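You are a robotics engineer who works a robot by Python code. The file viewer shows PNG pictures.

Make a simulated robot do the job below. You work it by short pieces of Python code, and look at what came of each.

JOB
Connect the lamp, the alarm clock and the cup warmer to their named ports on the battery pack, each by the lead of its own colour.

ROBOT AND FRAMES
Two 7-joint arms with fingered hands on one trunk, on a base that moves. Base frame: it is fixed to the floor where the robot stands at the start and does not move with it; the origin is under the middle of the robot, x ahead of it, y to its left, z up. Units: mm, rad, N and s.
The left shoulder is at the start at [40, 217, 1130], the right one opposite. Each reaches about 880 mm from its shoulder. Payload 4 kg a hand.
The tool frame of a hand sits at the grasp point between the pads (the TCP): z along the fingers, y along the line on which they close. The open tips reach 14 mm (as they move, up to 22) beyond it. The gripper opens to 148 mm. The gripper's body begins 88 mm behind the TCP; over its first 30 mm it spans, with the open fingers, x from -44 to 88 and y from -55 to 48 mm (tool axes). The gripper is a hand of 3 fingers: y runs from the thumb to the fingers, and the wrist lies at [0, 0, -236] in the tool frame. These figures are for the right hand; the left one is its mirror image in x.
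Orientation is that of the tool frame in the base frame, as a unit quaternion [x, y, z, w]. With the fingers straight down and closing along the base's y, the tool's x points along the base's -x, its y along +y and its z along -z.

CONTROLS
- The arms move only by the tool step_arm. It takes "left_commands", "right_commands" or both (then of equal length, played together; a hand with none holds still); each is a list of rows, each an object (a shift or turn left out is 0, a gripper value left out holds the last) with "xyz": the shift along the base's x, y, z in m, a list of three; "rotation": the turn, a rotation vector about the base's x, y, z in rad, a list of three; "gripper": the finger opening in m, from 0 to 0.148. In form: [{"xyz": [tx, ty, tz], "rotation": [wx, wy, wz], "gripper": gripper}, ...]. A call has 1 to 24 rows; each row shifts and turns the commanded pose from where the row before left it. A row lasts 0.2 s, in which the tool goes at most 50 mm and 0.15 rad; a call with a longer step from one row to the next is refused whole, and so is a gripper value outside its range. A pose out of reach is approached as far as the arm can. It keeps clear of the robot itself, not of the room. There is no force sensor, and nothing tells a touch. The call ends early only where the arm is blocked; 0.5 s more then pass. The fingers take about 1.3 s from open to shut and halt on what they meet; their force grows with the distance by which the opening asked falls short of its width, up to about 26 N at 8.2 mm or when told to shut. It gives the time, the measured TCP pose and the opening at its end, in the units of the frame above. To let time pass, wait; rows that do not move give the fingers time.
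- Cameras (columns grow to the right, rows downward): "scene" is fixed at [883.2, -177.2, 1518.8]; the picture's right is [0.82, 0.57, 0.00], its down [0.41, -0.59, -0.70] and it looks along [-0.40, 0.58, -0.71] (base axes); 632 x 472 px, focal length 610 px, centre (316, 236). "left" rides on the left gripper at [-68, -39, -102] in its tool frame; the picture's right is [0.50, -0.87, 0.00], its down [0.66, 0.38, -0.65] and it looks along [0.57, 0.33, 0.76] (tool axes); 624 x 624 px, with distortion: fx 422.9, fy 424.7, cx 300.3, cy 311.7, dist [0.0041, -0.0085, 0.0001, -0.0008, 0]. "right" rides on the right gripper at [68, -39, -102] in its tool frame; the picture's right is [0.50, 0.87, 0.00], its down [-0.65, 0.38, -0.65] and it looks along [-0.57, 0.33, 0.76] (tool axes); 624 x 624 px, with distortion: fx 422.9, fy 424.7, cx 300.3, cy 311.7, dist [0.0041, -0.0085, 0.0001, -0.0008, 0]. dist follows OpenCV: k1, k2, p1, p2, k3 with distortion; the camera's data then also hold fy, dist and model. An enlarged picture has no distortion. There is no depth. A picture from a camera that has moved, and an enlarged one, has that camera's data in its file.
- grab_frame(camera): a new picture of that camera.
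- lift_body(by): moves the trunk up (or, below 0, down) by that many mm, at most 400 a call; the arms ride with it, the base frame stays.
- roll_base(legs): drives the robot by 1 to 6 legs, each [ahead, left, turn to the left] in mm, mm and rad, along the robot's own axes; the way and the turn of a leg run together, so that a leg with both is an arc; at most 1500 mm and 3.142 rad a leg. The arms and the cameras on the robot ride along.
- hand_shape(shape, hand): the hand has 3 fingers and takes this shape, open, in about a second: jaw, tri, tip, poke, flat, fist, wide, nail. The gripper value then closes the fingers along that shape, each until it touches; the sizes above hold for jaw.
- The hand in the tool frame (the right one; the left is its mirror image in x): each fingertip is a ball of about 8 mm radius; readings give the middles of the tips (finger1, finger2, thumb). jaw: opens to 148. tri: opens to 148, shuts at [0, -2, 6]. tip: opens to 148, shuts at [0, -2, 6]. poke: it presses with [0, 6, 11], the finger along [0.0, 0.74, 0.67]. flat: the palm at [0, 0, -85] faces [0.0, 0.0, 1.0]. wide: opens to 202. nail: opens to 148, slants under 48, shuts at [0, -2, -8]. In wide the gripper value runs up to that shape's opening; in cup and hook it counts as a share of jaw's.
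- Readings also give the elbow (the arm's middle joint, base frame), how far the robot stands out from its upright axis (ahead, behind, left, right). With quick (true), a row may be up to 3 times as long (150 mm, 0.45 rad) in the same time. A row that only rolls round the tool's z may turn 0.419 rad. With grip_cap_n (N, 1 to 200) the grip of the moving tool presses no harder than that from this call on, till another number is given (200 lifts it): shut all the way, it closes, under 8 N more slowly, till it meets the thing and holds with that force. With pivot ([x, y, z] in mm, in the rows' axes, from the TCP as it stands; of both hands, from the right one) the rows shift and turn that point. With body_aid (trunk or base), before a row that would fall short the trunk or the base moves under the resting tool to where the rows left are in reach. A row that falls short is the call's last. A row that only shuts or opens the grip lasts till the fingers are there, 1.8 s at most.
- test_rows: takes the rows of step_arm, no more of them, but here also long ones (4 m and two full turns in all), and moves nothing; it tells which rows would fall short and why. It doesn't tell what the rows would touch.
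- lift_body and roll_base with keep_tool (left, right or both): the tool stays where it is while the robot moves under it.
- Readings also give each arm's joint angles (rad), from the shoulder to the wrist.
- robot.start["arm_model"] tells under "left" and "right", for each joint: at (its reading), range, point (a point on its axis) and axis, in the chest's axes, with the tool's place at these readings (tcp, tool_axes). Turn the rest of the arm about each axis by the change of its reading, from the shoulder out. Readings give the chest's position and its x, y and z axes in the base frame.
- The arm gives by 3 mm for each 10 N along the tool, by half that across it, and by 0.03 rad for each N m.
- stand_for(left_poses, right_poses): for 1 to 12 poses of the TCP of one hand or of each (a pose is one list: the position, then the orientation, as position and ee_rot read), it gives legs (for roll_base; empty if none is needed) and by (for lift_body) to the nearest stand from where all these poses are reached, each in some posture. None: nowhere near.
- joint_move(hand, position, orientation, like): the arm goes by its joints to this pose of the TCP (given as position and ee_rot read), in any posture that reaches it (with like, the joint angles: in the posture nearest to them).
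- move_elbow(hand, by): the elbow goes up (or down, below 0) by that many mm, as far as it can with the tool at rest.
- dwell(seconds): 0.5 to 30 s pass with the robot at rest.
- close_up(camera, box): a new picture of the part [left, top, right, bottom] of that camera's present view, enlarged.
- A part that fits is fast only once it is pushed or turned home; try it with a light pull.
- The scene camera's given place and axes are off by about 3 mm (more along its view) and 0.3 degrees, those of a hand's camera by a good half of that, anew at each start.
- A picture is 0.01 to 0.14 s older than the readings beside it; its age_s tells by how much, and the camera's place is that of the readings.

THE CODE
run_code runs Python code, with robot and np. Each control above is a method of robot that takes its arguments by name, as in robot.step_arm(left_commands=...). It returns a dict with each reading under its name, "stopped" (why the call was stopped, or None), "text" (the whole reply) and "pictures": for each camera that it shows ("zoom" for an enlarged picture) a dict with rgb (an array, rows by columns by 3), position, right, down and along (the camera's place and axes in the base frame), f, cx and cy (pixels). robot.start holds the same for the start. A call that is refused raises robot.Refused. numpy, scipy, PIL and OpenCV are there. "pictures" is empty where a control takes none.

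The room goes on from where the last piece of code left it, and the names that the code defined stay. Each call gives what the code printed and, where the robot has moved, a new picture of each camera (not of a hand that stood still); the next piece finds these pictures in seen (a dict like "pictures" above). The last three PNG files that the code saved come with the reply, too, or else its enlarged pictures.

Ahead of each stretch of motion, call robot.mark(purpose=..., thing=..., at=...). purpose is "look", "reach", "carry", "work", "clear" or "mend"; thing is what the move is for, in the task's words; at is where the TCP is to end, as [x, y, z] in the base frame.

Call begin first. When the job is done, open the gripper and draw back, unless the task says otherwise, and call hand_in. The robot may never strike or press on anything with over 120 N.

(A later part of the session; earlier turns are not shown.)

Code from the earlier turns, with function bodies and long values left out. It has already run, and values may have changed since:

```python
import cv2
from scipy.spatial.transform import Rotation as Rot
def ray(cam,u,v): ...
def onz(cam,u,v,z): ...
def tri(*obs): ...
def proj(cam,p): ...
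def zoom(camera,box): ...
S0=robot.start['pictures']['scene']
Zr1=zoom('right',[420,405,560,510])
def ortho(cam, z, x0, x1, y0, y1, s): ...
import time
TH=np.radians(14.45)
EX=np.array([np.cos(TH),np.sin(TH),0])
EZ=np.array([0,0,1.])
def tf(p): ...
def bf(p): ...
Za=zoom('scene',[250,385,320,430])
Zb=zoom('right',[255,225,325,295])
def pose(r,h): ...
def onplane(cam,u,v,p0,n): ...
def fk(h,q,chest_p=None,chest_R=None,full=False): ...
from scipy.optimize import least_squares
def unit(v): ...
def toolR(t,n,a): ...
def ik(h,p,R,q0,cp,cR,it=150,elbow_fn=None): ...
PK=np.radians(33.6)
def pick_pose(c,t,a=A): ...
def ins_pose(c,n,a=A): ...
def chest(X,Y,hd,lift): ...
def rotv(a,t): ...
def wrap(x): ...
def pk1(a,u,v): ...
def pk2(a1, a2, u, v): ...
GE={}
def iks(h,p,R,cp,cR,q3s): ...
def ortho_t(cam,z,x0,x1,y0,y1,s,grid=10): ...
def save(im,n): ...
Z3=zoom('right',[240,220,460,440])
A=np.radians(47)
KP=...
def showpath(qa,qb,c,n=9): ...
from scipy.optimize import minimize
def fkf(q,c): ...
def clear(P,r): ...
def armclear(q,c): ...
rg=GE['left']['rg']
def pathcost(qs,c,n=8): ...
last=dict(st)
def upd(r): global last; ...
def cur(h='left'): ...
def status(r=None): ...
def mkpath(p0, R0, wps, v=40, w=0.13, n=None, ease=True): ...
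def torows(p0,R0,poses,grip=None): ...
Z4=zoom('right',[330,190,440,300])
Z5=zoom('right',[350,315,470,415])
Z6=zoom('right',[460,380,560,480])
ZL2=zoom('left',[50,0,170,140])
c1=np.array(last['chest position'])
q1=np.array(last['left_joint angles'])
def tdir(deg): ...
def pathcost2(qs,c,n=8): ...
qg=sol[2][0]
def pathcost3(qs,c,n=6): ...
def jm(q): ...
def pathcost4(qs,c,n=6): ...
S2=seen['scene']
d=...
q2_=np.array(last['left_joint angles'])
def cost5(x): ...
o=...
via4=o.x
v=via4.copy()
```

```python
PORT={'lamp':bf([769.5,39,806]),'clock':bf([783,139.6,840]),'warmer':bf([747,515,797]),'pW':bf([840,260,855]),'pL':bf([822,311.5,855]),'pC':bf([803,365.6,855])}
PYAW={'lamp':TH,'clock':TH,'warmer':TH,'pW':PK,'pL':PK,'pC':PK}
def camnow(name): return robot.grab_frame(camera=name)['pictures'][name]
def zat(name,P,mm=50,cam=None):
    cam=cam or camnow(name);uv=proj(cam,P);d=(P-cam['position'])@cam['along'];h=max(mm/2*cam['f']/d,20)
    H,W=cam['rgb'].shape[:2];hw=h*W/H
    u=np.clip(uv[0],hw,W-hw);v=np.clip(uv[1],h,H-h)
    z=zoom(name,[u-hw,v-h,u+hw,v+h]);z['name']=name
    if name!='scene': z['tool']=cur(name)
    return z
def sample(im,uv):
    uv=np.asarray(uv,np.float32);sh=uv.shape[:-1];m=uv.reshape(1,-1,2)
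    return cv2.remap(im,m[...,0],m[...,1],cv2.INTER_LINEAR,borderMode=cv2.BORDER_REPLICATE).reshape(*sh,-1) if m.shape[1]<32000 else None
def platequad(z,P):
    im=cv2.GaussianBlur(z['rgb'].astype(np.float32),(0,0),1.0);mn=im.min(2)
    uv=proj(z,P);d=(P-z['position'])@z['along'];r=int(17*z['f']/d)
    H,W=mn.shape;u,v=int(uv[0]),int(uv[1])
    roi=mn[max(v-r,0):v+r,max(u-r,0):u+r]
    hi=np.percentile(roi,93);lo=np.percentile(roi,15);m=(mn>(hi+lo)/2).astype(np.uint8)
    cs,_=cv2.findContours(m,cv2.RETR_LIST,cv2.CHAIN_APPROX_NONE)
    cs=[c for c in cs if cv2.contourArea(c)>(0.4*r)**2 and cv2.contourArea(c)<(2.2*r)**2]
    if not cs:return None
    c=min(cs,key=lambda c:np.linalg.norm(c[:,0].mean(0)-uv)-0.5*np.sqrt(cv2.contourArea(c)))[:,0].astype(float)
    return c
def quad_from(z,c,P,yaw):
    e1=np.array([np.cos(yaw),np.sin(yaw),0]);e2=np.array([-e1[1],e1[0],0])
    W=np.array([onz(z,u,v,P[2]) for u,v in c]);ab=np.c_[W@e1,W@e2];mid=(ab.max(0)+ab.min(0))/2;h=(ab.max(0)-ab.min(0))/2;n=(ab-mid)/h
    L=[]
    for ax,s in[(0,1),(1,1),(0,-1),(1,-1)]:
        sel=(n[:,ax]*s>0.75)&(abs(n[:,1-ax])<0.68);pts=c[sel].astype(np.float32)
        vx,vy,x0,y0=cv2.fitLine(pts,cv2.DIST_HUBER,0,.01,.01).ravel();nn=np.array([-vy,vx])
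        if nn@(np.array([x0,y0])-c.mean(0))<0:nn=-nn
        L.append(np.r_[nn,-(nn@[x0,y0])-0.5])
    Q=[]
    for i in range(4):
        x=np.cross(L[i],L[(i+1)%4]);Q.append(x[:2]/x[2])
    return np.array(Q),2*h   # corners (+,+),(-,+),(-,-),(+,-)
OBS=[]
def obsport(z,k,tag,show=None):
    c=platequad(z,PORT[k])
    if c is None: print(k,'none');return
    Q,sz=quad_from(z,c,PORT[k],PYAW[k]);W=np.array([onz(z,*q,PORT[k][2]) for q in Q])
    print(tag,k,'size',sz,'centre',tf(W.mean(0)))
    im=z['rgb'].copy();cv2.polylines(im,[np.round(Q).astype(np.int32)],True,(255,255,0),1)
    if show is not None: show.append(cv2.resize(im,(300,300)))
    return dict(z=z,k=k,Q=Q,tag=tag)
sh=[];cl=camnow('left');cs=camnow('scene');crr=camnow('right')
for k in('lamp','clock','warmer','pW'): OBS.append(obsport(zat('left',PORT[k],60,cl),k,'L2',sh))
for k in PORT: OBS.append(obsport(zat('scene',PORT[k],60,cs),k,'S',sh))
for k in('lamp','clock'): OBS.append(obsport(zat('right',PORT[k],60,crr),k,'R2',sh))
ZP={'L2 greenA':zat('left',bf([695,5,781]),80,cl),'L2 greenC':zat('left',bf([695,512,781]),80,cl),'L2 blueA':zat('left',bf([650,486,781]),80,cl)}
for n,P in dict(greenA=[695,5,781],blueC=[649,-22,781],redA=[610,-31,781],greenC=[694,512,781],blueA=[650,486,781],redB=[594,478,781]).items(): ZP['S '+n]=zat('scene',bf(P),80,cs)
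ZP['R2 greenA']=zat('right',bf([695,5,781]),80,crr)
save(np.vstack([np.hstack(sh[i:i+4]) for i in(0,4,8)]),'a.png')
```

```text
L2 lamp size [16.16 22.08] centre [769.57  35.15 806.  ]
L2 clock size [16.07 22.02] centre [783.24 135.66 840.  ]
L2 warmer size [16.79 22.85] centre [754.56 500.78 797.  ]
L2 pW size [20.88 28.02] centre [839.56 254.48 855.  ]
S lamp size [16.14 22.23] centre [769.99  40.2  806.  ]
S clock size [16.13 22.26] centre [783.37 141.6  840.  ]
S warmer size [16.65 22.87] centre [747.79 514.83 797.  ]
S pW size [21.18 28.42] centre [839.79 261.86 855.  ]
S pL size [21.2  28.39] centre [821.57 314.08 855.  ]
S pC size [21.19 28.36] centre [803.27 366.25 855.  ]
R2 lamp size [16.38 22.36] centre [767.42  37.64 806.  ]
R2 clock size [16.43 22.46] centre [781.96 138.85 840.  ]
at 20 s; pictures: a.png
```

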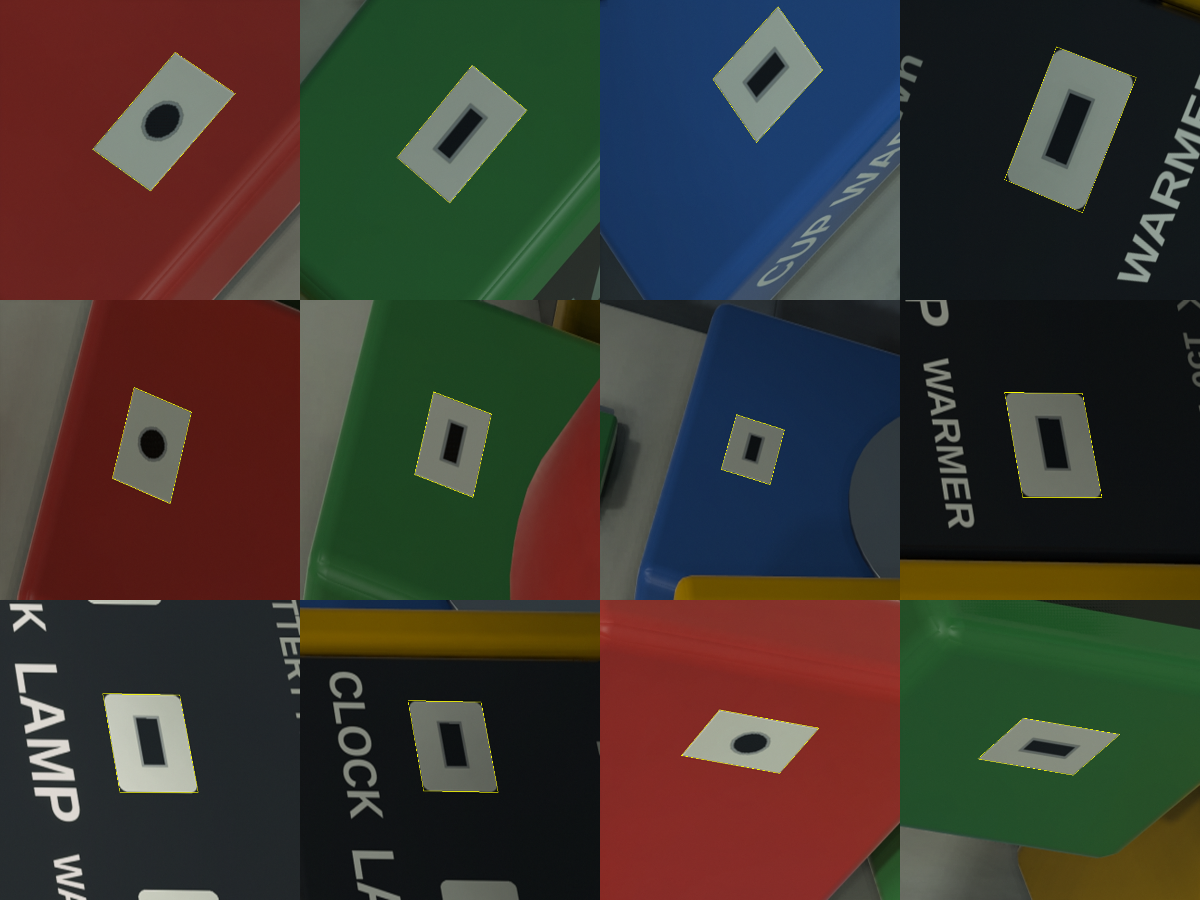

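```python
for z,name,tag,ks in [(Z3,'right','R0',['lamp','clock']),(Z5,'right','R1',['lamp','clock']),(Z6,'right','R1',['pW']),(Zr1,'right','R0',['pW','pL']),(ZL2,'left','L1',['pL','pC'])]:
    z['name']=name
    for k in ks: OBS.append(obsport(z,k,tag))
OBS=[o for o in OBS if o]
def chroma(rgb,col):
    im=cv2.GaussianBlur(rgb.astype(np.float32),(0,0),1.0)+4;R_,G,B=im[...,0],im[...,1],im[...,2]
    if col=='red': return (R_-np.maximum(G,B))/R_
    if col=='green': return np.minimum((G-R_)/G,(G-B)/G*1.3)
    if col=='blue': return np.minimum((B-R_)/B,(B-G)/B*1.5)
def teal(rgb):
    im=cv2.GaussianBlur(rgb.astype(np.float32),(0,0),1.0)+4;R_,G,B=im[...,0],im[...,1],im[...,2]
    return ((G-R_)/G>0.25)&(abs(G-B)/G<0.16)
def contour(z,col,thr=0.27):
    m=(chroma(z['rgb'],col)>thr).astype(np.uint8);m=cv2.morphologyEx(m,cv2.MORPH_CLOSE,np.ones((5,5),np.uint8))
    cs,_=cv2.findContours(m,cv2.RETR_LIST,cv2.CHAIN_APPROX_NONE)
    c=np.vstack([c[:,0] for c in cs if len(c)>60])
    tl=cv2.dilate(cv2.morphologyEx(teal(z['rgb']).astype(np.uint8),cv2.MORPH_OPEN,np.ones((5,5),np.uint8)),np.ones((13,13),np.uint8))
    H,W=m.shape;ok=(tl[c[:,1],c[:,0]]==0)&(c[:,0]>2)&(c[:,1]>2)&(c[:,0]<W-3)&(c[:,1]<H-3)
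    return c[ok].astype(float)
def sdhull(uv,pts):
    h=uv[cv2.convexHull(uv.astype(np.float32),returnPoints=False)[:,0]]
    a=h;b=np.roll(h,-1,0);e=b-a;d=pts[:,None]-a[None];t=np.clip((d*e).sum(2)/((e*e).sum(1)+1e-9),0,1)
    dist=np.linalg.norm(d-t[...,None]*e,axis=2).min(1);cr=e[None,:,0]*d[...,1]-e[None,:,1]*d[...,0]
    ins=(cr>=0).all(1)|(cr<=0).all(1);return np.where(ins,-dist,dist)
DIM={'A':[28,17,11,2.0],'C':[28,13,11,2.0],'B':[28,12,11,2.0]}
SH={'A':(9.5,12.2,5),'C':(7.5,8.6,3.4),'B':(9,5.5,5.5)}
SG=np.array([[a,b,c] for a in(0,1) for b in(-1,1) for c in(-1,1)],float)
def boxpts(dim):
    L,W,H,r=dim;return np.c_[-r-SG[:,0]*(L-2*r),SG[:,1]*(W/2-r),SG[:,2]*(H/2-r)]
def shellpts(ty):
    l,w,h=SH[ty];return np.c_[SG[:,0]*l,SG[:,1]*w/2,SG[:,2]*h/2]
def reliefpts(dim,rr=3.3,ll=10):
    a=np.linspace(0,2*np.pi,12,endpoint=False);return np.vstack([np.c_[np.full(12,-dim[0]-l),r*np.cos(a),r*np.sin(a)] for l,r in((0,rr),(ll,rr-.7))])
def plugres(z,pts,p,R,dim):
    P=boxpts(dim)@R.T+p;d=(P.mean(0)-z['position'])@z['along'];s=z['f']/d
    return (sdhull(proj(z,P),pts)+0.5)/s-dim[3]
def selpts(z,pts,p,R,ty,tol,dim=None,n=150):
    dim=DIM[ty] if dim is None else dim
    s=z['f']/((p-z['position'])@z['along'])
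    ok=(abs(plugres(z,pts,p,R,dim))<tol)&(sdhull(proj(z,shellpts(ty)@R.T+p),pts)/s>0.8)&(sdhull(proj(z,reliefpts(dim)@R.T+p),pts)/s>1.0)
    q=pts[ok];return q[::max(1,len(q)//n)]
def corr(z,d):
    Rc=np.stack([z['right'],z['down'],z['along']],1);U,_,V=np.linalg.svd(Rc);Rc=U@V;R2=Rc@Rot.from_rotvec(d[3:]/1000).as_matrix()
    o={k:v for k,v in z.items()};o['position']=z['position']+Rc@d[:3];o['right'],o['down'],o['along']=R2.T;return o
def plugR(yaw): t=np.array([np.cos(yaw),np.sin(yaw),0]);return np.stack([t,np.cross(EZ,t),EZ],1)
def draw(z,p,R,ty,pts=None,im=None,dim=None):
    dim=DIM[ty] if dim is None else dim
    im=np.clip((z['rgb']/255.)**.7*255,0,255).astype(np.uint8) if im is None else im
    a=np.linspace(0,2*np.pi,16,endpoint=False);P=boxpts(dim)@R.T+p
    ring=np.vstack([P+dim[3]*(np.cos(x)*z['right']+np.sin(x)*z['down']) for x in a])
    cv2.polylines(im,[cv2.convexHull(np.round(proj(z,ring)).astype(np.int32))],True,(255,255,0),1)
    uv=np.round(proj(z,shellpts(ty)@R.T+p)).astype(int)
    for i in range(8):
        for j in range(i):
            if bin(i^j).count('1')==1: cv2.line(im,tuple(map(int,uv[i])),tuple(map(int,uv[j])),(0,255,255),1)
    if pts is not None:
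        for u,v in pts: cv2.circle(im,(int(u),int(v)),1,(255,0,255),-1)
    return im
def fit2d(z,col,ty,p,yaw,tols=(9,5,2.5,1.2)):
    c=contour(z,col);x=np.r_[p[:2],yaw]
    for tol in tols:
        pts=selpts(z,c,np.r_[x[:2],p[2]],plugR(x[2]),ty,tol)
        x=least_squares(lambda x:plugres(z,pts,np.r_[x[:2],p[2]],plugR(x[2]),DIM[ty]),x,loss='soft_l1',f_scale=.3,x_scale=[1,1,.05]).x
    return np.r_[x[:2],p[2]],x[2],pts
PL={'greenA':[695,-9,-90],'blueC':[649,-36,-90],'redA':[610,-45,-90],'greenC':[694,526,90],'blueA':[650,499,90],'redB':[594,490,90]}
for z,n in[(Zb,'right'),(Z4,'right'),(Za,'scene')]: z['name']=n
POBS=[];sh=[]
for tag,k,z in [(n.split()[0],n.split()[1],z) for n,z in ZP.items()]+[('R0','redA',Zb),('R0','blueC',Zb),('R1','redA',Z4),('R1','blueC',Z4),('R1','greenA',Z4)]:
    p,yaw,pts=fit2d(z,k[:-1],k[-1],bf(PL[k][:2]+[781]),np.radians(PL[k][2])+TH)
    print(tag,k,tf(p),np.degrees(yaw-TH).round(1),len(pts),plugres(z,pts,p,plugR(yaw),DIM[k[-1]]).std().round(2))
    POBS.append(dict(z=z,k=k,tag=tag,pts=pts));im=draw(z,p,plugR(yaw),k[-1],pts);uv=proj(z,p-plugR(yaw)[:,0]*12)
    sh.append(cv2.getRectSubPix(im,(330,330),tuple(map(float,uv))))
sh+=[sh[0]*0]*(16-len(sh))
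save(np.vstack([np.hstack(sh[i:i+4]) for i in(0,4,8,12)]),'a.png')
```

```text
R0 lamp size [16.63 22.3 ] centre [767.68  37.56 806.  ]
R0 clock size [16.72 22.41] centre [781.87 138.49 840.  ]
R1 lamp size [16.41 22.36] centre [771.    38.57 806.  ]
R1 clock size [16.49 22.47] centre [785.12 140.16 840.  ]
R1 pW size [21.39 28.44] centre [842.56 260.64 855.  ]
R0 pW size [21.39 28.33] centre [839.29 258.53 855.  ]
R0 pL size [21.41 28.36] centre [821.64 310.87 855.  ]
L1 pL size [21.01 28.19] centre [822.44 305.43 855.  ]
L1 pC size [21.03 28.19] centre [804.54 357.35 855.  ]
L2 greenA [697.94 -16.21 781.  ] -90.1 161 0.25
L2 greenC [692.49 509.41 781.  ] 178.2 135 0.44
L2 blueA [635.91 479.49 781.  ] 183.7 183 0.46
S greenA [696.28  -7.89 781.  ] -88.7 177 0.28
S blueC [649.48 -35.1  781.  ] -90.3 169 0.13
S redA [610.95 -43.86 781.  ] -88.2 180 0.25
S greenC [694.31 527.31 781.  ] 91.5 287 0.29
S blueA [650.47 500.06 781.  ] 90.8 158 0.34
S redB [594.82 489.91 781.  ] 92.0 295 0.19
R2 greenA [697.57  -8.85 781.  ] -90.9 155 0.19
R0 redA [611.9  -46.45 781.  ] -88.6 176 0.09
R0 blueC [650.69 -37.94 781.  ] -90.5 158 0.1
R1 redA [613.58 -45.36 781.  ] -88.4 179 0.1
R1 blueC [652.62 -36.86 781.  ] -90.3 156 0.11
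R1 greenA [699.93  -9.8  781.  ] -90.1 152 0.15
at 20 s; pictures: a.png
```

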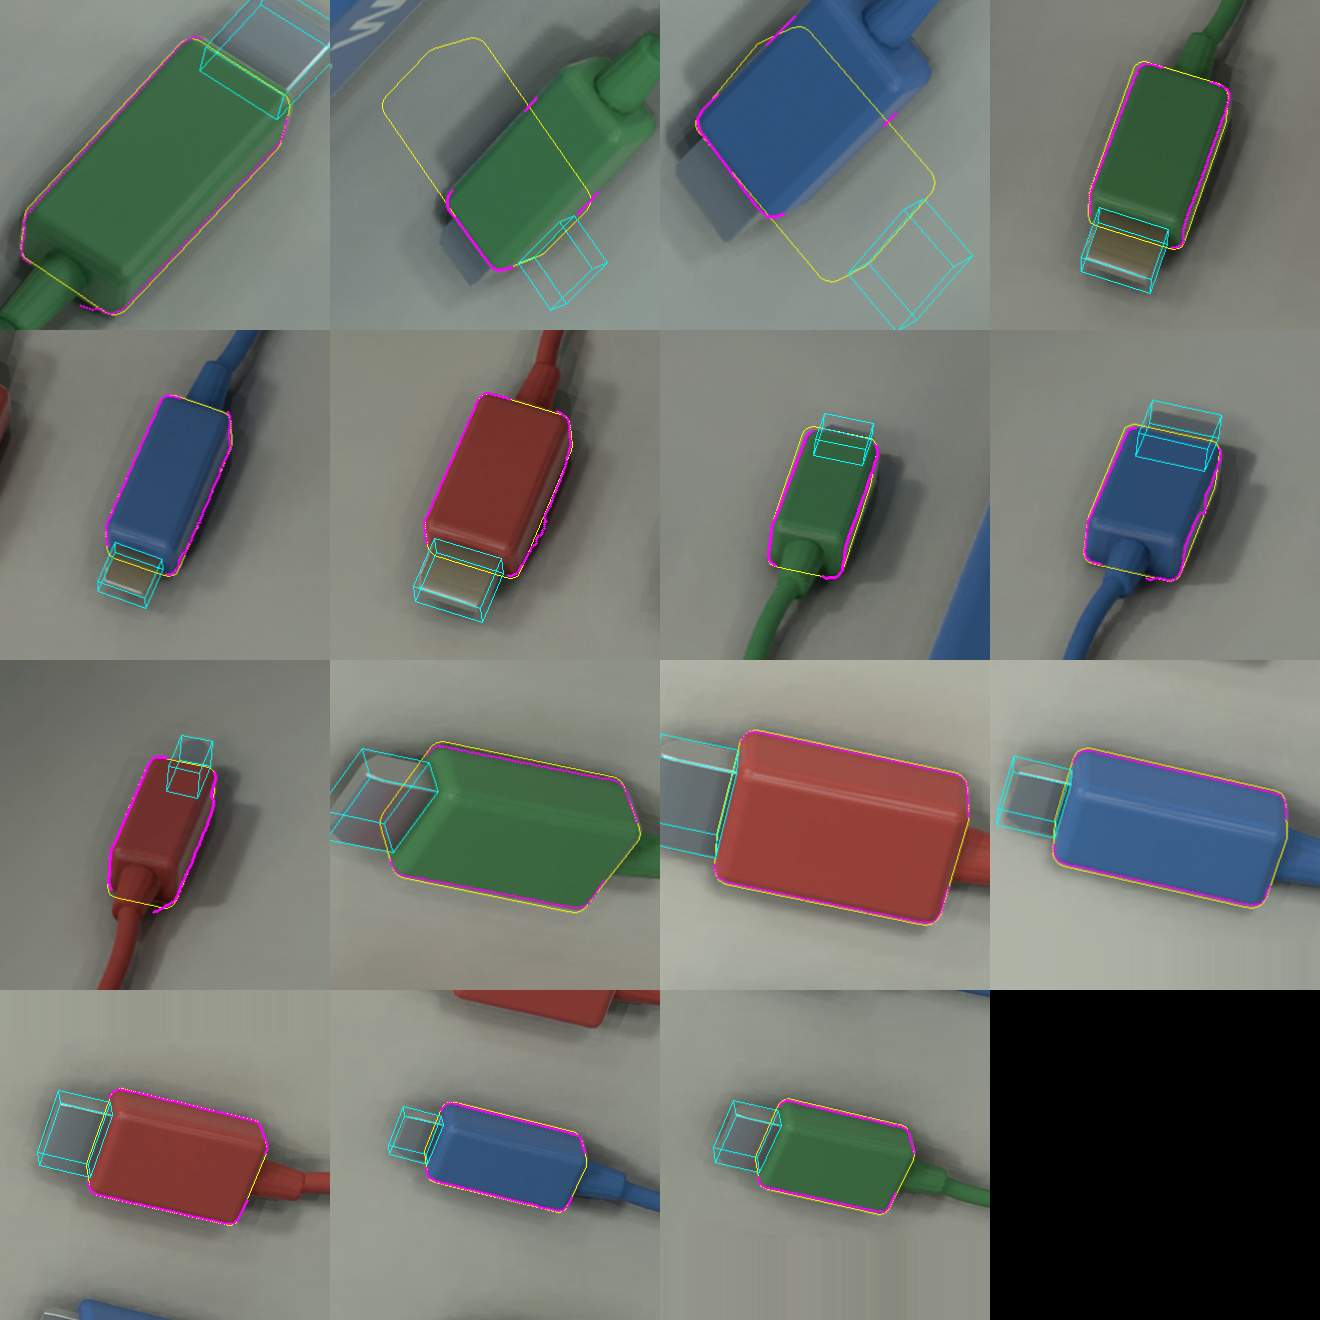

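```python
for o in POBS:
    if o['tag']=='L2' and o['k'] in('greenC','blueA'):
        k=o['k'];p,yaw,pts=fit2d(o['z'],k[:-1],k[-1],bf([PL[k][0]+3,PL[k][1]-9,781]),np.radians(PL[k][2])+TH,(5,2.5,1.2));o['pts']=pts;print(k,tf(p),np.degrees(yaw-TH))
PK_=list(PORT);PLK=list(PL)
CORN=np.array([[1,1],[-1,1],[-1,-1],[1,-1]])
def platepts(P,yaw,sz):
    e1=np.array([np.cos(yaw),np.sin(yaw),0]);e2=np.array([-e1[1],e1[0],0]);return P+CORN[:,:1]*e1*sz[0]/2+CORN[:,1:]*e2*sz[1]/2
def bundle(verbose=True):
    tags=sorted({o['tag'] for o in OBS+POBS}-{'S'})
    names={};x0=[]
    def add(n,v): names[n]=slice(len(x0),len(x0)+len(v));x0.extend(v)
    for c in('scene','left','right'): add(c,CAL.get(c,np.zeros(6)))
    for t in tags: add('t'+t,np.zeros(6))
    for k in PK_: add(k,list(PORT[k])+[PYAW[k]*100])
    for k in PLK: add(k,list(bf(PL[k][:2]+[0])[:2])+[(np.radians(PL[k][2])+TH)*100])
    add('T',[TZ]);add('szd',[16,22]);add('szp',[21,28])
    for ty in 'ACB': add(ty,DIM[ty])
    def cam(x,o):
        d=x[names[o['z']['name']]].copy()
        if o['tag']!='S': d=d+x[names['t'+o['tag']]]
        return corr(o['z'],d)
    def f(x):
        r=[x[names['scene']]/[3,3,5,5,5,5],x[names['left']]/[1.7,1.7,2.5,3,3,3],x[names['right']]/[1.7,1.7,2.5,3,3,3]]
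        r+=[x[names['t'+t]]/[.5,.5,.5,2,2,2] for t in tags]
        for o in OBS:
            z=cam(x,o);v=x[names[o['k']]];P=platepts(v[:3],v[3]/100,x[names['szp' if o['k'][0]=='p' else 'szd']])
            s=z['f']/((v[:3]-z['position'])@z['along']);r.append(((proj(z,P)-o['Q'])/s/0.15).ravel())
        for o in POBS:
            z=cam(x,o);v=x[names[o['k']]];dim=x[names[o['k'][-1]]]
            e=plugres(z,o['pts'][::3],np.r_[v[:2],x[names['T']][0]+dim[2]/2],plugR(v[2]/100),dim)
            r.append(np.sign(e)*np.sqrt(2*(np.sqrt(1+(e/.2)**2)-1))*.3)
        for ty in 'ACB': r.append((x[names[ty]]-[28,{'A':17,'C':13,'B':12}[ty],11,2])/[2,2,1.5,.5])
        return np.concatenate(r)
    s=least_squares(f,np.array(x0,float),max_nfev=12);x=s.x;cov=np.linalg.inv(s.jac.T@s.jac);sd=np.sqrt(np.diag(cov))
    out={n:x[sl] for n,sl in names.items()}
    if verbose:
        print('cost',s.cost,len(s.fun))
        for n,sl in names.items():
            v=x[sl]
            if n in PK_: print(n,tf(v[:3]),np.degrees(v[3]/100).round(2),sd[sl])
            elif n in PLK: print(n,tf([*v[:2],0]),np.degrees(v[2]/100-TH).round(1),sd[sl])
            else: print(n,v,sd[sl])
    return out
CAL={};TZ=776;PORT['warmer']=bf([750,505,807])
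t0=time.time();B=bundle();print(time.time()-t0)
```

```text
greenC [699.1  516.15 781.  ] 89.84030461499319
blueA [655.22 489.58 781.  ] 89.46810238404474
cost 57.09186419836875 1160
scene [-1.47  3.    0.69 -0.4   1.6   5.42] [1.78 1.53 2.42 1.2  1.86 1.85]
left [-1.01  0.62 -1.06 -0.81 -0.   -0.19] [1.3  1.21 1.54 2.18 1.9  2.03]
right [-1.26  1.27  1.73  0.56 -2.01 -1.66] [1.28 1.33 1.54 1.88 1.77 1.79]
tL1 [-0.2   0.01  0.31 -0.85  0.22 -0.61] [0.46 0.47 0.47 1.69 1.58 1.68]
tL2 [ 0.12  0.05 -0.35  0.49 -0.23  0.53] [0.46 0.47 0.46 1.54 1.51 1.53]
tR0 [ 0.18  0.41  0.12 -0.25 -1.07 -0.41] [0.42 0.44 0.4  1.28 1.26 1.17]
tR1 [-0.32 -0.64 -0.13  2.49  0.92  1.28] [0.41 0.44 0.41 1.31 1.26 1.18]
tR2 [ 0.03  0.35  0.08 -1.98 -0.75 -1.61] [0.47 0.47 0.47 1.29 1.27 1.26]
lamp [769.87  35.44 806.23] 13.76 [1.44 1.32 1.88 0.33]
clock [783.77 136.19 840.08] 14.05 [1.43 1.4  1.82 0.34]
warmer [750.89 496.26 806.05] 12.99 [1.58 2.22 1.88 0.47]
pW [840.56 255.52 854.88] 33.47 [1.54 1.63 1.82 0.32]
pL [822.67 307.37 854.98] 33.49 [1.52 1.72 1.81 0.35]
pC [804.74 359.52 854.87] 33.44 [1.52 1.88 1.85 0.39]
greenA [696.68 -14.14   0.  ] -89.9 [1.38 1.3  0.88]
blueC [650.21 -40.55   0.  ] -90.4 [1.34 1.29 0.93]
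redA [611.92 -49.05   0.  ] -88.4 [1.31 1.28 0.93]
greenC [697.81 514.84   0.  ] 90.3 [1.58 2.31 0.81]
blueA [654.28 488.57   0.  ] 89.7 [1.55 2.18 0.96]
redB [599.11 478.1    0.  ] 91.4 [1.62 2.3  1.18]
T [780.28] [1.91]
szd [16.08 22.14] [0.07 0.08]
szp [21.03 28.22] [0.1  0.11]
A [27.91 16.57 10.09  1.87] [0.35 0.17 0.33 0.3 ]
C [27.72 12.43 10.19  1.8 ] [0.41 0.18 0.38 0.32]
B [27.84 11.66 11.35  2.04] [1.   0.27 0.82 0.45]
24.706515312194824
at 20 s; pictures: none, as the robot has not moved
```

```python
def adopt(B):
    global TZ
    for c in('scene','left','right'): CAL[c]=B[c].copy()
    for k in PK_: PORT[k]=B[k][:3].copy();PYAW[k]=B[k][3]/100
    for k in PLK: v=tf([*B[k][:2],0]);PL[k]=[v[0],v[1],np.degrees(B[k][2]/100-TH)]
    TZ=float(B['T'][0])
    for ty in 'ACB': DIM[ty]=list(B[ty])
adopt(B)
A=np.radians(50)
def pinchpt(ty): return np.array([0,(DIM[ty][1]/2+8.5)/0.866/2,5.5])
def grasp_pose(front,yawdeg,ty,s=22.5,h=8.5,dyaw=0,off=0,a=None):
    t=tdir(yawdeg);R=toolR(tdir(yawdeg+dyaw),EZ,A if a is None else a)
    c=np.array([front[0],front[1],TZ+h])-t*s+EX*off
    return c-R@pinchpt(ty),R
CMD=None
def go(wps,grip=None,v=40,w=0.13,n=None,fromcmd=True,hold=0,show=True,**kw):
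    global CMD
    p0,R0=CMD if (fromcmd and CMD is not None) else cur()
    path=mkpath(p0,R0,wps,v=v,w=w,n=n);path+=[path[-1]]*hold
    if callable(grip): grip=[grip(i,len(path)) for i in range(len(path))]
    rows=torows(p0,R0,path,grip)
    if len(rows)>24: raise ValueError(len(rows))
    if len(rows)>3:
        tx=robot.test_rows(left_commands=rows)['text']
        if not tx.startswith('every row is in reach'): print(tx);raise ValueError('reach')
    r=upd(robot.step_arm(left_commands=rows,**kw));CMD=path[-1]
    if r['stopped']: print(r['text']);CMD=None
    if show:
        status(r);p,R=cur();print('   rows',len(rows),'err',tf(p-path[-1][0]),tf(Rot.from_matrix(R@path[-1][1].T).as_rotvec())*1000)
    return r
pG,RG=grasp_pose(bf(PL['greenA'][:2]+[0]),PL['greenA'][2],'A',dyaw=11,off=-2)
robot.mark(purpose='reach',thing='USB-A plug of the green lead',at=[float(v) for v in pG])
r=go([(pG-RG[:,2]*60,RG)],grip=33)
```

```text
stopped None | t 23.6 | L [686.99  51.91 838.7 ] z [ 0.14 -0.75 -0.65] x [-0.98 -0.19  0.  ] w 32.4 
   q [0.651, 0.803, -0.447, 1.499, 2.025, -1.487, 2.684] elbow [397. 341. 938.] tips [[-21.4, 12.0, 6.6], [21.0, 11.6, 6.3], [0.4, -25.6, 6.4]] chest [83.0, -39.3, 1129.6]
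   rows 11 err [0.76 0.43 0.39] [ 2.33  4.03 -1.79]
at 24 s; pictures: scene, left
```

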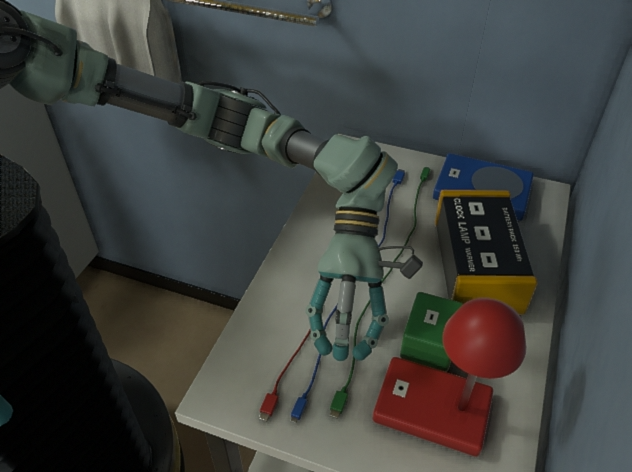

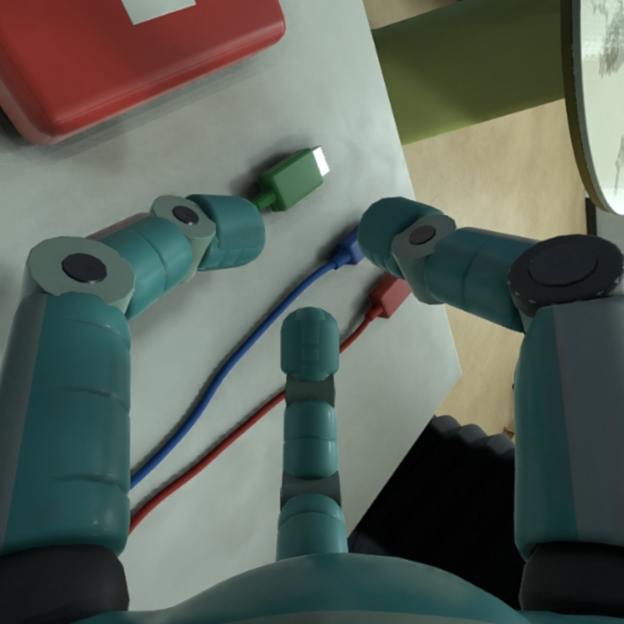

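```python
cl=camnow('left');cs=camnow('scene')
z=zat('left',bf([696.7,-2,785]),55,cl);zc=corr(z,CAL['left'])
p,yaw,pts=fit2d(zc,'green','A',bf(PL['greenA'][:2]+[TZ+5.05]),np.radians(-90)+TH,(4,2,1));print(tf(p),np.degrees(yaw-TH))
POBS.append(dict(z=z,k='greenA',tag='L3',pts=pts));ZG=z
save(draw(zc,p,plugR(yaw),'A',pts),'a.png')
B=bundle();adopt(B)
def drawtips(z,im=None,r=8):
    im=np.clip((z['rgb']/255.)**.7*255,0,255).astype(np.uint8) if im is None else im
    pl,Rl=cur()
    for t in last['left_fingertips']:
        c=pl+Rl@np.array(t);uv=proj(z,c);d=(c-z['position'])@z['along']
        cv2.circle(im,tuple(int(round(x)) for x in uv),int(round(r*z['f']/d)),(255,255,0),1)
    return im
pl,Rl=cur()
ZS=zat('scene',pl-Rl[:,2]*15,130,cs);save(drawtips(corr(ZS,CAL['scene'])),'b.png')
ZL=zat('left',pl+Rl[:,2]*6,90,cl);save(drawtips(corr(ZL,CAL['left'])),'c.png')
```

```text
[697.49 -14.1  785.33] -90.74368831966952
cost 61.40321604193368 1219
scene [-0.68  2.92  0.64 -0.62  1.66  4.95] [1.63 1.24 2.12 1.18 1.85 1.78]
left [-1.58  0.69 -0.38 -0.43 -0.29 -0.5 ] [1.14 1.17 1.01 2.15 1.88 2.  ]
right [-1.14  1.53  2.37  0.33 -1.93 -1.92] [1.23 1.12 1.24 1.83 1.76 1.74]
tL1 [-0.22 -0.12  0.26 -0.15  0.18 -0.52] [0.45 0.45 0.47 1.55 1.55 1.67]
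tL2 [ 0.1   0.06 -0.41  0.39 -0.27  0.41] [0.46 0.46 0.46 1.51 1.5  1.51]
tL3 [-0.01  0.11  0.14 -0.42 -0.03 -0.11] [0.48 0.45 0.49 1.88 1.95 1.99]
tR0 [ 0.21  0.41  0.13 -0.26 -0.99 -0.45] [0.42 0.44 0.4  1.28 1.25 1.17]
tR1 [-0.31 -0.61 -0.1   2.41  0.96  1.22] [0.4  0.44 0.4  1.31 1.26 1.18]
tR2 [ 0.    0.33  0.07 -2.   -0.83 -1.63] [0.46 0.46 0.47 1.29 1.26 1.26]
lamp [770.75  35.98 805.77] 13.78 [1.25 1.18 1.08 0.33]
clock [784.61 136.8  839.65] 14.07 [1.28 1.22 1.04 0.34]
warmer [751.62 497.07 805.58] 13.01 [1.52 1.97 1.08 0.46]
pW [841.41 256.22 854.47] 33.5 [1.4  1.4  1.05 0.32]
pL [823.49 308.11 854.55] 33.51 [1.42 1.47 1.05 0.34]
pC [805.53 360.29 854.43] 33.46 [1.44 1.61 1.07 0.39]
greenA [697.52 -13.64   0.  ] -90.0 [1.2  1.18 0.79]
blueC [651.04 -40.11   0.  ] -90.4 [1.18 1.19 0.93]
redA [612.73 -48.61   0.  ] -88.4 [1.17 1.18 0.92]
greenC [698.52 515.63   0.  ] 90.4 [1.54 2.08 0.81]
blueA [654.97 489.31   0.  ] 89.7 [1.5  1.97 0.96]
redB [599.77 478.79   0.  ] 91.4 [1.58 2.14 1.18]
T [779.78] [1.07]
szd [16.09 22.15] [0.07 0.08]
szp [21.06 28.23] [0.09 0.1 ]
A [27.9  16.61 10.08  1.86] [0.34 0.17 0.32 0.29]
C [27.73 12.44 10.2   1.8 ] [0.41 0.18 0.37 0.31]
B [27.84 11.66 11.36  2.04] [1.   0.27 0.82 0.45]
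at 24 s; pictures: a.png, b.png, c.png
```

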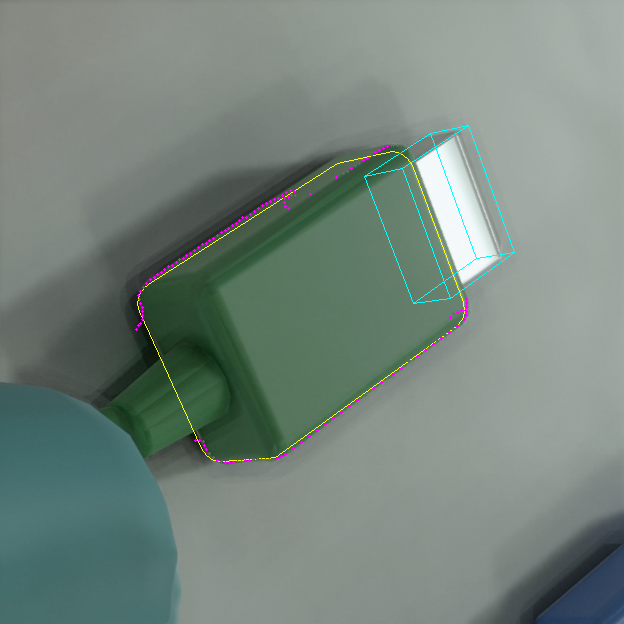

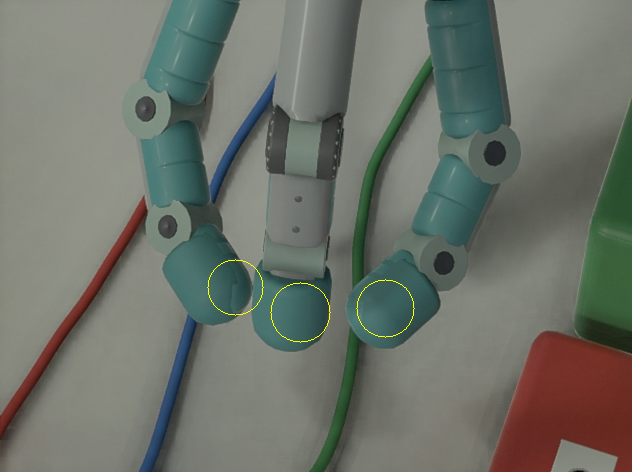

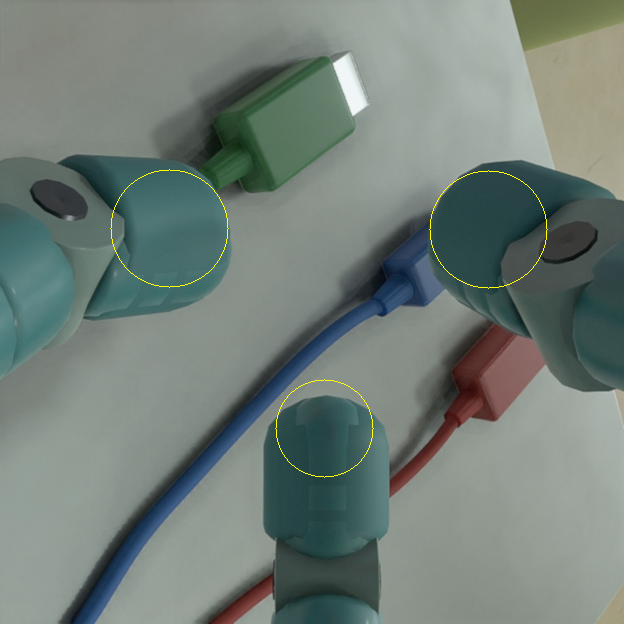

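```python
def disc(z,u,v,r):
    g=cv2.GaussianBlur(z['rgb'].astype(np.float32),(0,0),1.2)[...,1];u,v=int(u),int(v)
    yy,xx=np.mgrid[:g.shape[0],:g.shape[1]];d=np.hypot(xx-u,yy-v)
    lo=np.percentile(g[d<r*.5],50);hi=np.percentile(g[(d>r*1.3)&(d<r*1.7)],70)
    m=((g<(lo+hi)/2)&(d<r*1.5)).astype(np.uint8);m=cv2.morphologyEx(m,cv2.MORPH_OPEN,np.ones((3,3),np.uint8))
    cs,_=cv2.findContours(m,cv2.RETR_EXTERNAL,cv2.CHAIN_APPROX_NONE);c=max(cs,key=cv2.contourArea);e=cv2.fitEllipse(cv2.convexHull(c))
    print(np.array(e[0]),np.array(e[1]));return np.array(e[0])
FD=[]  # (zoom, finger, joint, uv)
for f,j,uv,r in [(0,'m',(146,108),12),(0,'d',(168,226),11),(1,'m',(495,153),12),(1,'d',(443,262),11)]: FD.append((ZS,f,j,disc(ZS,*uv,r)))
FD.append((ZL,1,'d',disc(ZL,59,199,27)));FD.append((ZL,2,'d',np.array([569.5,242])))
cl['name']='left'
FD.append((cl,1,'m',disc(cl,84,268,20)));FD.append((cl,2,'m',np.array([564.,265])))
FE=[np.array([.866,.5,0]),np.array([-.866,.5,0]),np.array([0,-1.,0])]
Zfar=zoom('left',[250,295,370,415]);Zfar2=zoom('left',[240,420,380,560]);Zth=zoom('left',[494,200,624,330])
save(Zfar['rgb'],'a.png');save(Zfar2['rgb'],'b.png');save(Zth['rgb'],'c.png')
```

```text
[145.47 108.53] [20.41 25.03]
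[167.27 226.31] [19.   23.33]
[494.36 152.88] [21.64 25.13]
[443.53 262.84] [19.92 23.48]
[ 58.35 199.42] [34.04 62.35]
[ 83.52 267.81] [28.78 46.38]
at 24 s; pictures: a.png, b.png, c.png
```

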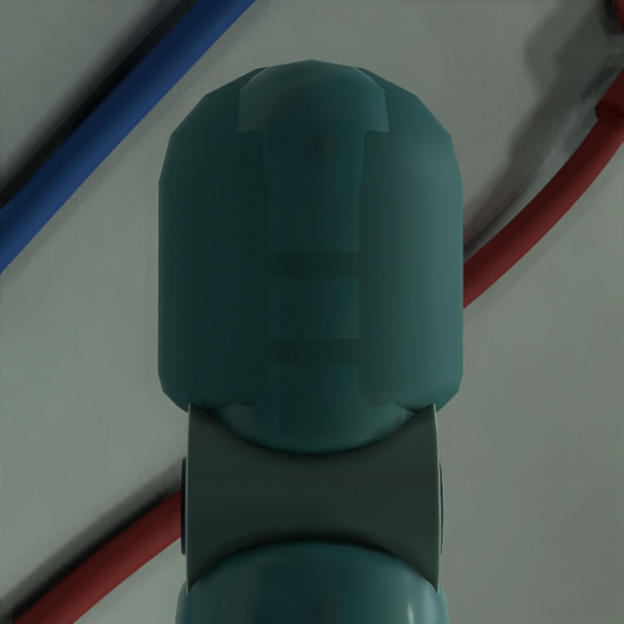

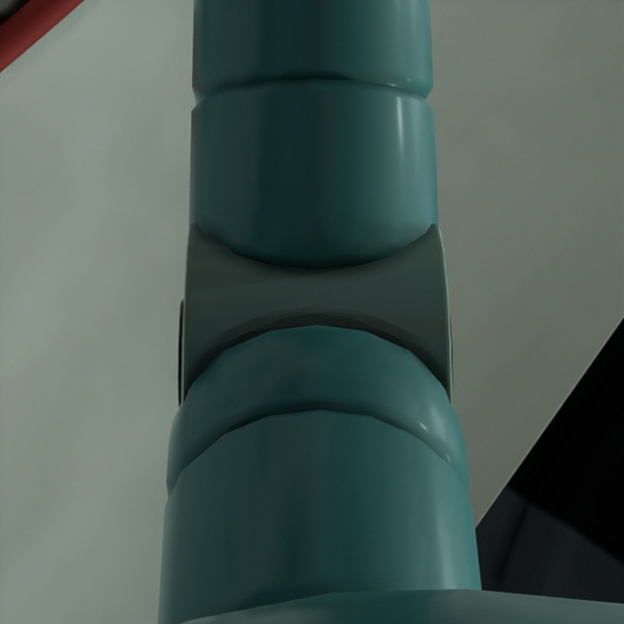

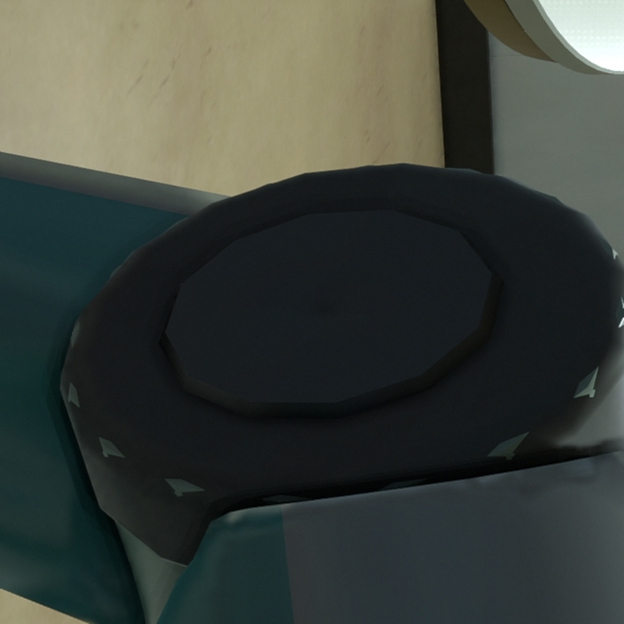

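```python
for z in (Zfar,Zfar2,Zth): z['name']='left'
FD2=[(z,f,j,uv,None) for z,f,j,uv in FD if not(f==2 and j=='m')]
FD2+=[(Zfar,0,'d',np.array([182.,505]),-1),(Zfar,0,'d',np.array([442.,510]),1),(Zfar2,0,'m',np.array([180.,353]),-1),(Zfar2,0,'m',np.array([453.,353]),1),(Zth,2,'M',np.array([326.,308]),None)]
HP=cur()
def fingerres(x,cs_,cl_,dn):
    # x: rd,zd,rm,zm,wd,wm,wM, per finger dr(3)
    r=[]
    for z,f,j,uv,side in FD2:
        zc=corr(z,cs_ if z['name']=='scene' else cl_);p0=HP[0]+(dn if z['name']=='scene' else 0);R=HP[1]
        e=R@FE[f];ta=np.cross(R[:,2],e)
        s=np.sign(ta@(zc['position']-p0)) if side is None else side*np.sign(ta@zc['right'])
        P=p0+(e*(x[0]+x[7+f])+R[:,2]*x[1]+ta*s*x[4] if j=='d' else e*(x[2]+x[7+f]*.6)+R[:,2]*x[3]+ta*s*(x[5] if j=='m' else x[6]))
        r.append((proj(zc,P)-uv)/zc['f']*((P-zc['position'])@zc['along']))
    return np.array(r)
x0=np.array([38,-12,51,-44,9,10,11.5,0,0,0.])
def ff(v):
    return np.r_[fingerres(v[:10],CAL['scene'],v[10:16],v[16:19]).ravel()/.25,v[7:10]/.5,v[10:16]/[1.7,1.7,2.5,3,3,3],v[16:19]/2]
s=least_squares(ff,np.r_[x0,CAL['left'],0,0,0]);print(s.cost,s.x[:10],s.x[10:16],tf(s.x[16:]));print(np.sqrt(np.diag(np.linalg.inv(s.jac.T@s.jac))))
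print(fingerres(s.x[:10],CAL['scene'],s.x[10:16],s.x[16:19]))
```

```text
166.4267314688033 [ 38.11 -10.74  52.18 -41.47   8.42   9.02  11.49   0.19   2.19  -2.38] [-4.17 -2.09  0.63 -7.57  8.87 -7.06] [-3.07 -3.5  -0.01]
[0.34 1.46 0.29 1.45 0.15 0.16 0.47 0.4  0.36 0.36 0.35 0.97 1.15 2.57 2.64 2.06 0.81 1.49 1.79]
[[-0.78  0.27]
 [ 0.87 -0.33]
 [ 0.49  0.57]
 [-0.52 -0.53]
 [ 0.67  0.34]
 [ 1.37 -1.9 ]
 [-0.66 -0.17]
 [ 0.32 -0.04]
 [ 0.19 -0.28]
 [ 0.5   0.76]
 [-0.24  0.81]
 [-2.23  0.42]]
at 24 s; pictures: none, as the robot has not moved
```

```python
def ff2(v):
    # generic mirror-symmetric fingers: dj(3), mj(3), axis(2 angles), wd, wm ; cam left(6); dn(3)
    dj,mj=v[0:3],v[3:6];ax=unit([-np.sin(v[6]),np.cos(v[6]),v[7]]);r=[]
    for z,f,j,uv,side in FD2:
        if f==2: continue
        zc=corr(z,CAL['scene'] if z['name']=='scene' else v[10:16]);p0=HP[0]+(v[16:19] if z['name']=='scene' else 0);R=HP[1]
        M=np.array([1 if f==0 else -1,1,1]);ta=R@(ax*M)
        s=np.sign(ta@(zc['position']-p0)) if side is None else side*np.sign(ta@zc['right'])
        P=p0+R@(M*(dj if j=='d' else mj))+ta*s*(v[8] if j=='d' else v[9])
        r.append((proj(zc,P)-uv)/zc['f']*((P-zc['position'])@zc['along']))
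    return np.r_[np.ravel(r)/.25,v[10:16]/[1.7,1.7,2.5,3,3,3],v[16:19]/2]
s=least_squares(ff2,np.r_[33,19,-11,45,26,-42,.52,0,9,10,CAL['left'],0,0,0]);print(s.cost,s.x[:10],s.x[10:16],tf(s.x[16:]));print(np.sqrt(np.diag(np.linalg.inv(s.jac.T@s.jac))));print(s.fun[:20]*.25)
for j in 'dm':
    o=[(corr(z,CAL[z['name']]),*uv) for z,f,jj,uv,sd in FD2 if f==1 and jj==j];p,e=tri(*o);print(j,HP[1].T@(p-HP[0]),e)
```

```text
3.865264937035097 [ 34.64  18.17  -9.59  44.84  24.08 -41.09   0.54   0.01   8.52   9.34] [-0.54 -1.73 -0.21 -0.41 -1.48  2.32] [-2.69 -1.86 -0.7 ]
[0.59 1.95 1.57 0.69 1.97 1.53 0.08 0.05 0.16 0.17 1.58 1.08 1.28 2.68 2.89 2.41 0.81 1.5  1.79]
[ 0.04 -0.01 -0.05 -0.13  0.03  0.17  0.03 -0.04  0.07 -0.12  0.13 -0.03  0.   -0.   -0.15 -0.12 -0.   -0.   -0.06  0.23]
d [-36.35  14.8   -7.63] [0.36, 0.36]
m [-47.09  21.19 -39.42] [0.44, 0.44]
at 24 s; pictures: none, as the robot has not moved
```

```python
TIPS3=np.array(last['left_fingertips'])
def handres(v,cs_,cl_,dt):
    dj,mj=v[0:3],v[3:6];ax=unit([-.5,.866,0]);r=[]
    for z,f,j,uv,side in FD2:
        if f==2: continue
        sc=z['name']=='scene';zc=corr(z,cs_ if sc else cl_);p0=HP[0].copy();R=HP[1]
        if sc: p0=p0+np.stack([cl['right'],cl['down'],cl['along']],1)@dt[:3]
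        M=np.array([1 if f==0 else -1,1,1]);ta=R@(ax*M)
        s=np.sign(ta@(zc['position']-p0)) if side is None else side*np.sign(ta@zc['right'])
        P=p0+R@(M*(dj if j=='d' else mj))+ta*s*(v[6] if j=='d' else v[7])
        r.append((proj(zc,P)-uv)/zc['f']*((P-zc['position'])@zc['along']))
    o,d=ray(corr(Zfar,cl_),313,60);c=HP[0]+HP[1]@np.array([21.1,12.1,6.4])
    return np.r_[np.ravel(r)/.3,(dj[1]-dj[0]*.577)/.7,(mj[1]-mj[0]*.577)/.7,(np.linalg.norm(np.cross(c-o,d))-8)/.7]
import inspect
HV=np.array([34.6,19,-10,45,25,-41,8.5,9.3])
def bundle(verbose=True,nfev=6):
    tags=sorted({o['tag'] for o in OBS+POBS}-{'S'})
    names={};x0=[]
    def add(n,v): names[n]=slice(len(x0),len(x0)+len(v));x0.extend(v)
    for c in('scene','left','right'): add(c,CAL.get(c,np.zeros(6)))
    for t in tags: add('t'+t,np.zeros(6))
    for k in PK_: add(k,list(PORT[k])+[PYAW[k]*100])
    for k in PLK: add(k,list(bf(PL[k][:2]+[0])[:2])+[(np.radians(PL[k][2])+TH)*100])
    add('T',[TZ]);add('szd',[16,22]);add('szp',[21,28]);add('hand',HV)
    for ty in 'ACB': add(ty,DIM[ty])
    def cam(x,o):
        d=x[names[o['z']['name']]].copy()
        if o['tag']!='S': d=d+x[names['t'+o['tag']]]
        return corr(o['z'],d)
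    def f(x):
        r=[x[names['scene']]/[3,3,5,5,5,5],x[names['left']]/[1.7,1.7,2.5,3,3,3],x[names['right']]/[1.7,1.7,2.5,3,3,3]]
        r+=[x[names['t'+t]]/[.5,.5,.5,2,2,2] for t in tags]
        r.append(handres(x[names['hand']],x[names['scene']],x[names['left']],x[names['tL3']]))
        for o in OBS:
            z=cam(x,o);v=x[names[o['k']]];P=platepts(v[:3],v[3]/100,x[names['szp' if o['k'][0]=='p' else 'szd']])
            s=z['f']/((v[:3]-z['position'])@z['along']);r.append(((proj(z,P)-o['Q'])/s/0.15).ravel())
        for o in POBS:
            z=cam(x,o);v=x[names[o['k']]];dim=x[names[o['k'][-1]]]
            e=plugres(z,o['pts'][::3],np.r_[v[:2],x[names['T']][0]+dim[2]/2],plugR(v[2]/100),dim)
            r.append(np.sign(e)*np.sqrt(2*(np.sqrt(1+(e/.2)**2)-1))*.3)
        for ty in 'ACB': r.append((x[names[ty]]-[28,{'A':17,'C':13,'B':12}[ty],11,2])/[2,2,1.5,.5])
        return np.concatenate(r)
    s=least_squares(f,np.array(x0,float),max_nfev=nfev);x=s.x;cov=np.linalg.inv(s.jac.T@s.jac);sd=np.sqrt(np.diag(cov))
    out={n:x[sl] for n,sl in names.items()}
    if verbose:
        print('cost',s.cost,len(s.fun))
        for n,sl in names.items():
            v=x[sl]
            if n in PK_: print(n,tf(v[:3]),np.degrees(v[3]/100).round(2),sd[sl])
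            elif n in PLK: print(n,tf([*v[:2],0]),np.degrees(v[2]/100-TH).round(1),sd[sl])
            else: print(n,v,sd[sl])
    return out
B=bundle();adopt(B)
save(drawtips(corr(ZS,CAL['scene'])),'b.png');save(drawtips(corr(ZL,CAL['left'])),'c.png')
```

```text
cost 68.81164993783202 1242
scene [ 0.68  3.51  1.46 -0.54  3.23  5.54] [1.51 1.04 1.69 1.06 1.75 1.48]
left [-2.29 -1.59  0.72  1.   -2.16  0.85] [0.47 0.52 0.7  1.81 1.79 1.71]
right [-1.01  3.18  4.6  -0.41 -2.58 -0.87] [0.92 0.94 1.02 1.78 1.67 1.61]
tL1 [-0.25 -0.22  0.11  0.72 -0.14 -0.56] [0.45 0.45 0.46 1.52 1.53 1.64]
tL2 [-0.16  0.32 -0.43 -0.17 -0.28 -0.13] [0.44 0.44 0.43 1.39 1.43 1.45]
tL3 [ 0.14  0.1   0.63  0.05 -0.4  -0.21] [0.45 0.43 0.45 1.4  1.84 1.98]
tR0 [ 0.14  0.5   0.2  -0.48 -1.3  -0.34] [0.42 0.43 0.4  1.27 1.24 1.17]
tR1 [-0.34 -0.62 -0.16  2.29  0.77  1.43] [0.4  0.43 0.4  1.3  1.25 1.17]
tR2 [ 0.11  0.4   0.14 -1.99 -0.61 -1.48] [0.46 0.46 0.46 1.28 1.25 1.26]
lamp [773.17  36.03 806.27] 13.7 [0.62 0.67 0.85 0.32]
clock [787.1  136.6  840.15] 13.99 [0.62 0.67 0.83 0.32]
warmer [754.76 496.41 806.1 ] 12.95 [0.87 1.23 0.87 0.45]
pW [843.97 255.7  855.01] 33.42 [0.73 0.8  0.85 0.3 ]
pL [826.18 307.53 855.08] 33.42 [0.73 0.85 0.85 0.33]
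pC [808.33 359.55 855.05] 33.36 [0.75 0.96 0.87 0.37]
greenA [700.02 -13.35   0.  ] -90.2 [0.59 0.7  0.77]
blueC [653.58 -39.73   0.  ] -90.5 [0.59 0.74 0.92]
redA [615.31 -48.14   0.  ] -88.5 [0.58 0.73 0.92]
greenC [701.78 515.05   0.  ] 90.3 [0.91 1.32 0.81]
blueA [658.23 488.71   0.  ] 89.7 [0.89 1.21 0.96]
redB [603.16 478.36   0.  ] 91.3 [1.   1.47 1.18]
T [780.25] [0.86]
szd [16.07 22.11] [0.06 0.07]
szp [21.03 28.17] [0.08 0.08]
hand [ 34.87  20.39  -8.28  45.14  26.33 -39.93   8.52   9.31] [0.2  0.47 0.73 0.23 0.49 0.72 0.19 0.19]
A [27.82 16.57 10.06  1.87] [0.33 0.16 0.32 0.29]
C [27.69 12.43 10.17  1.81] [0.41 0.18 0.37 0.31]
B [27.8  11.65 11.34  2.04] [1.   0.27 0.82 0.45]
at 24 s; pictures: b.png, c.png
```

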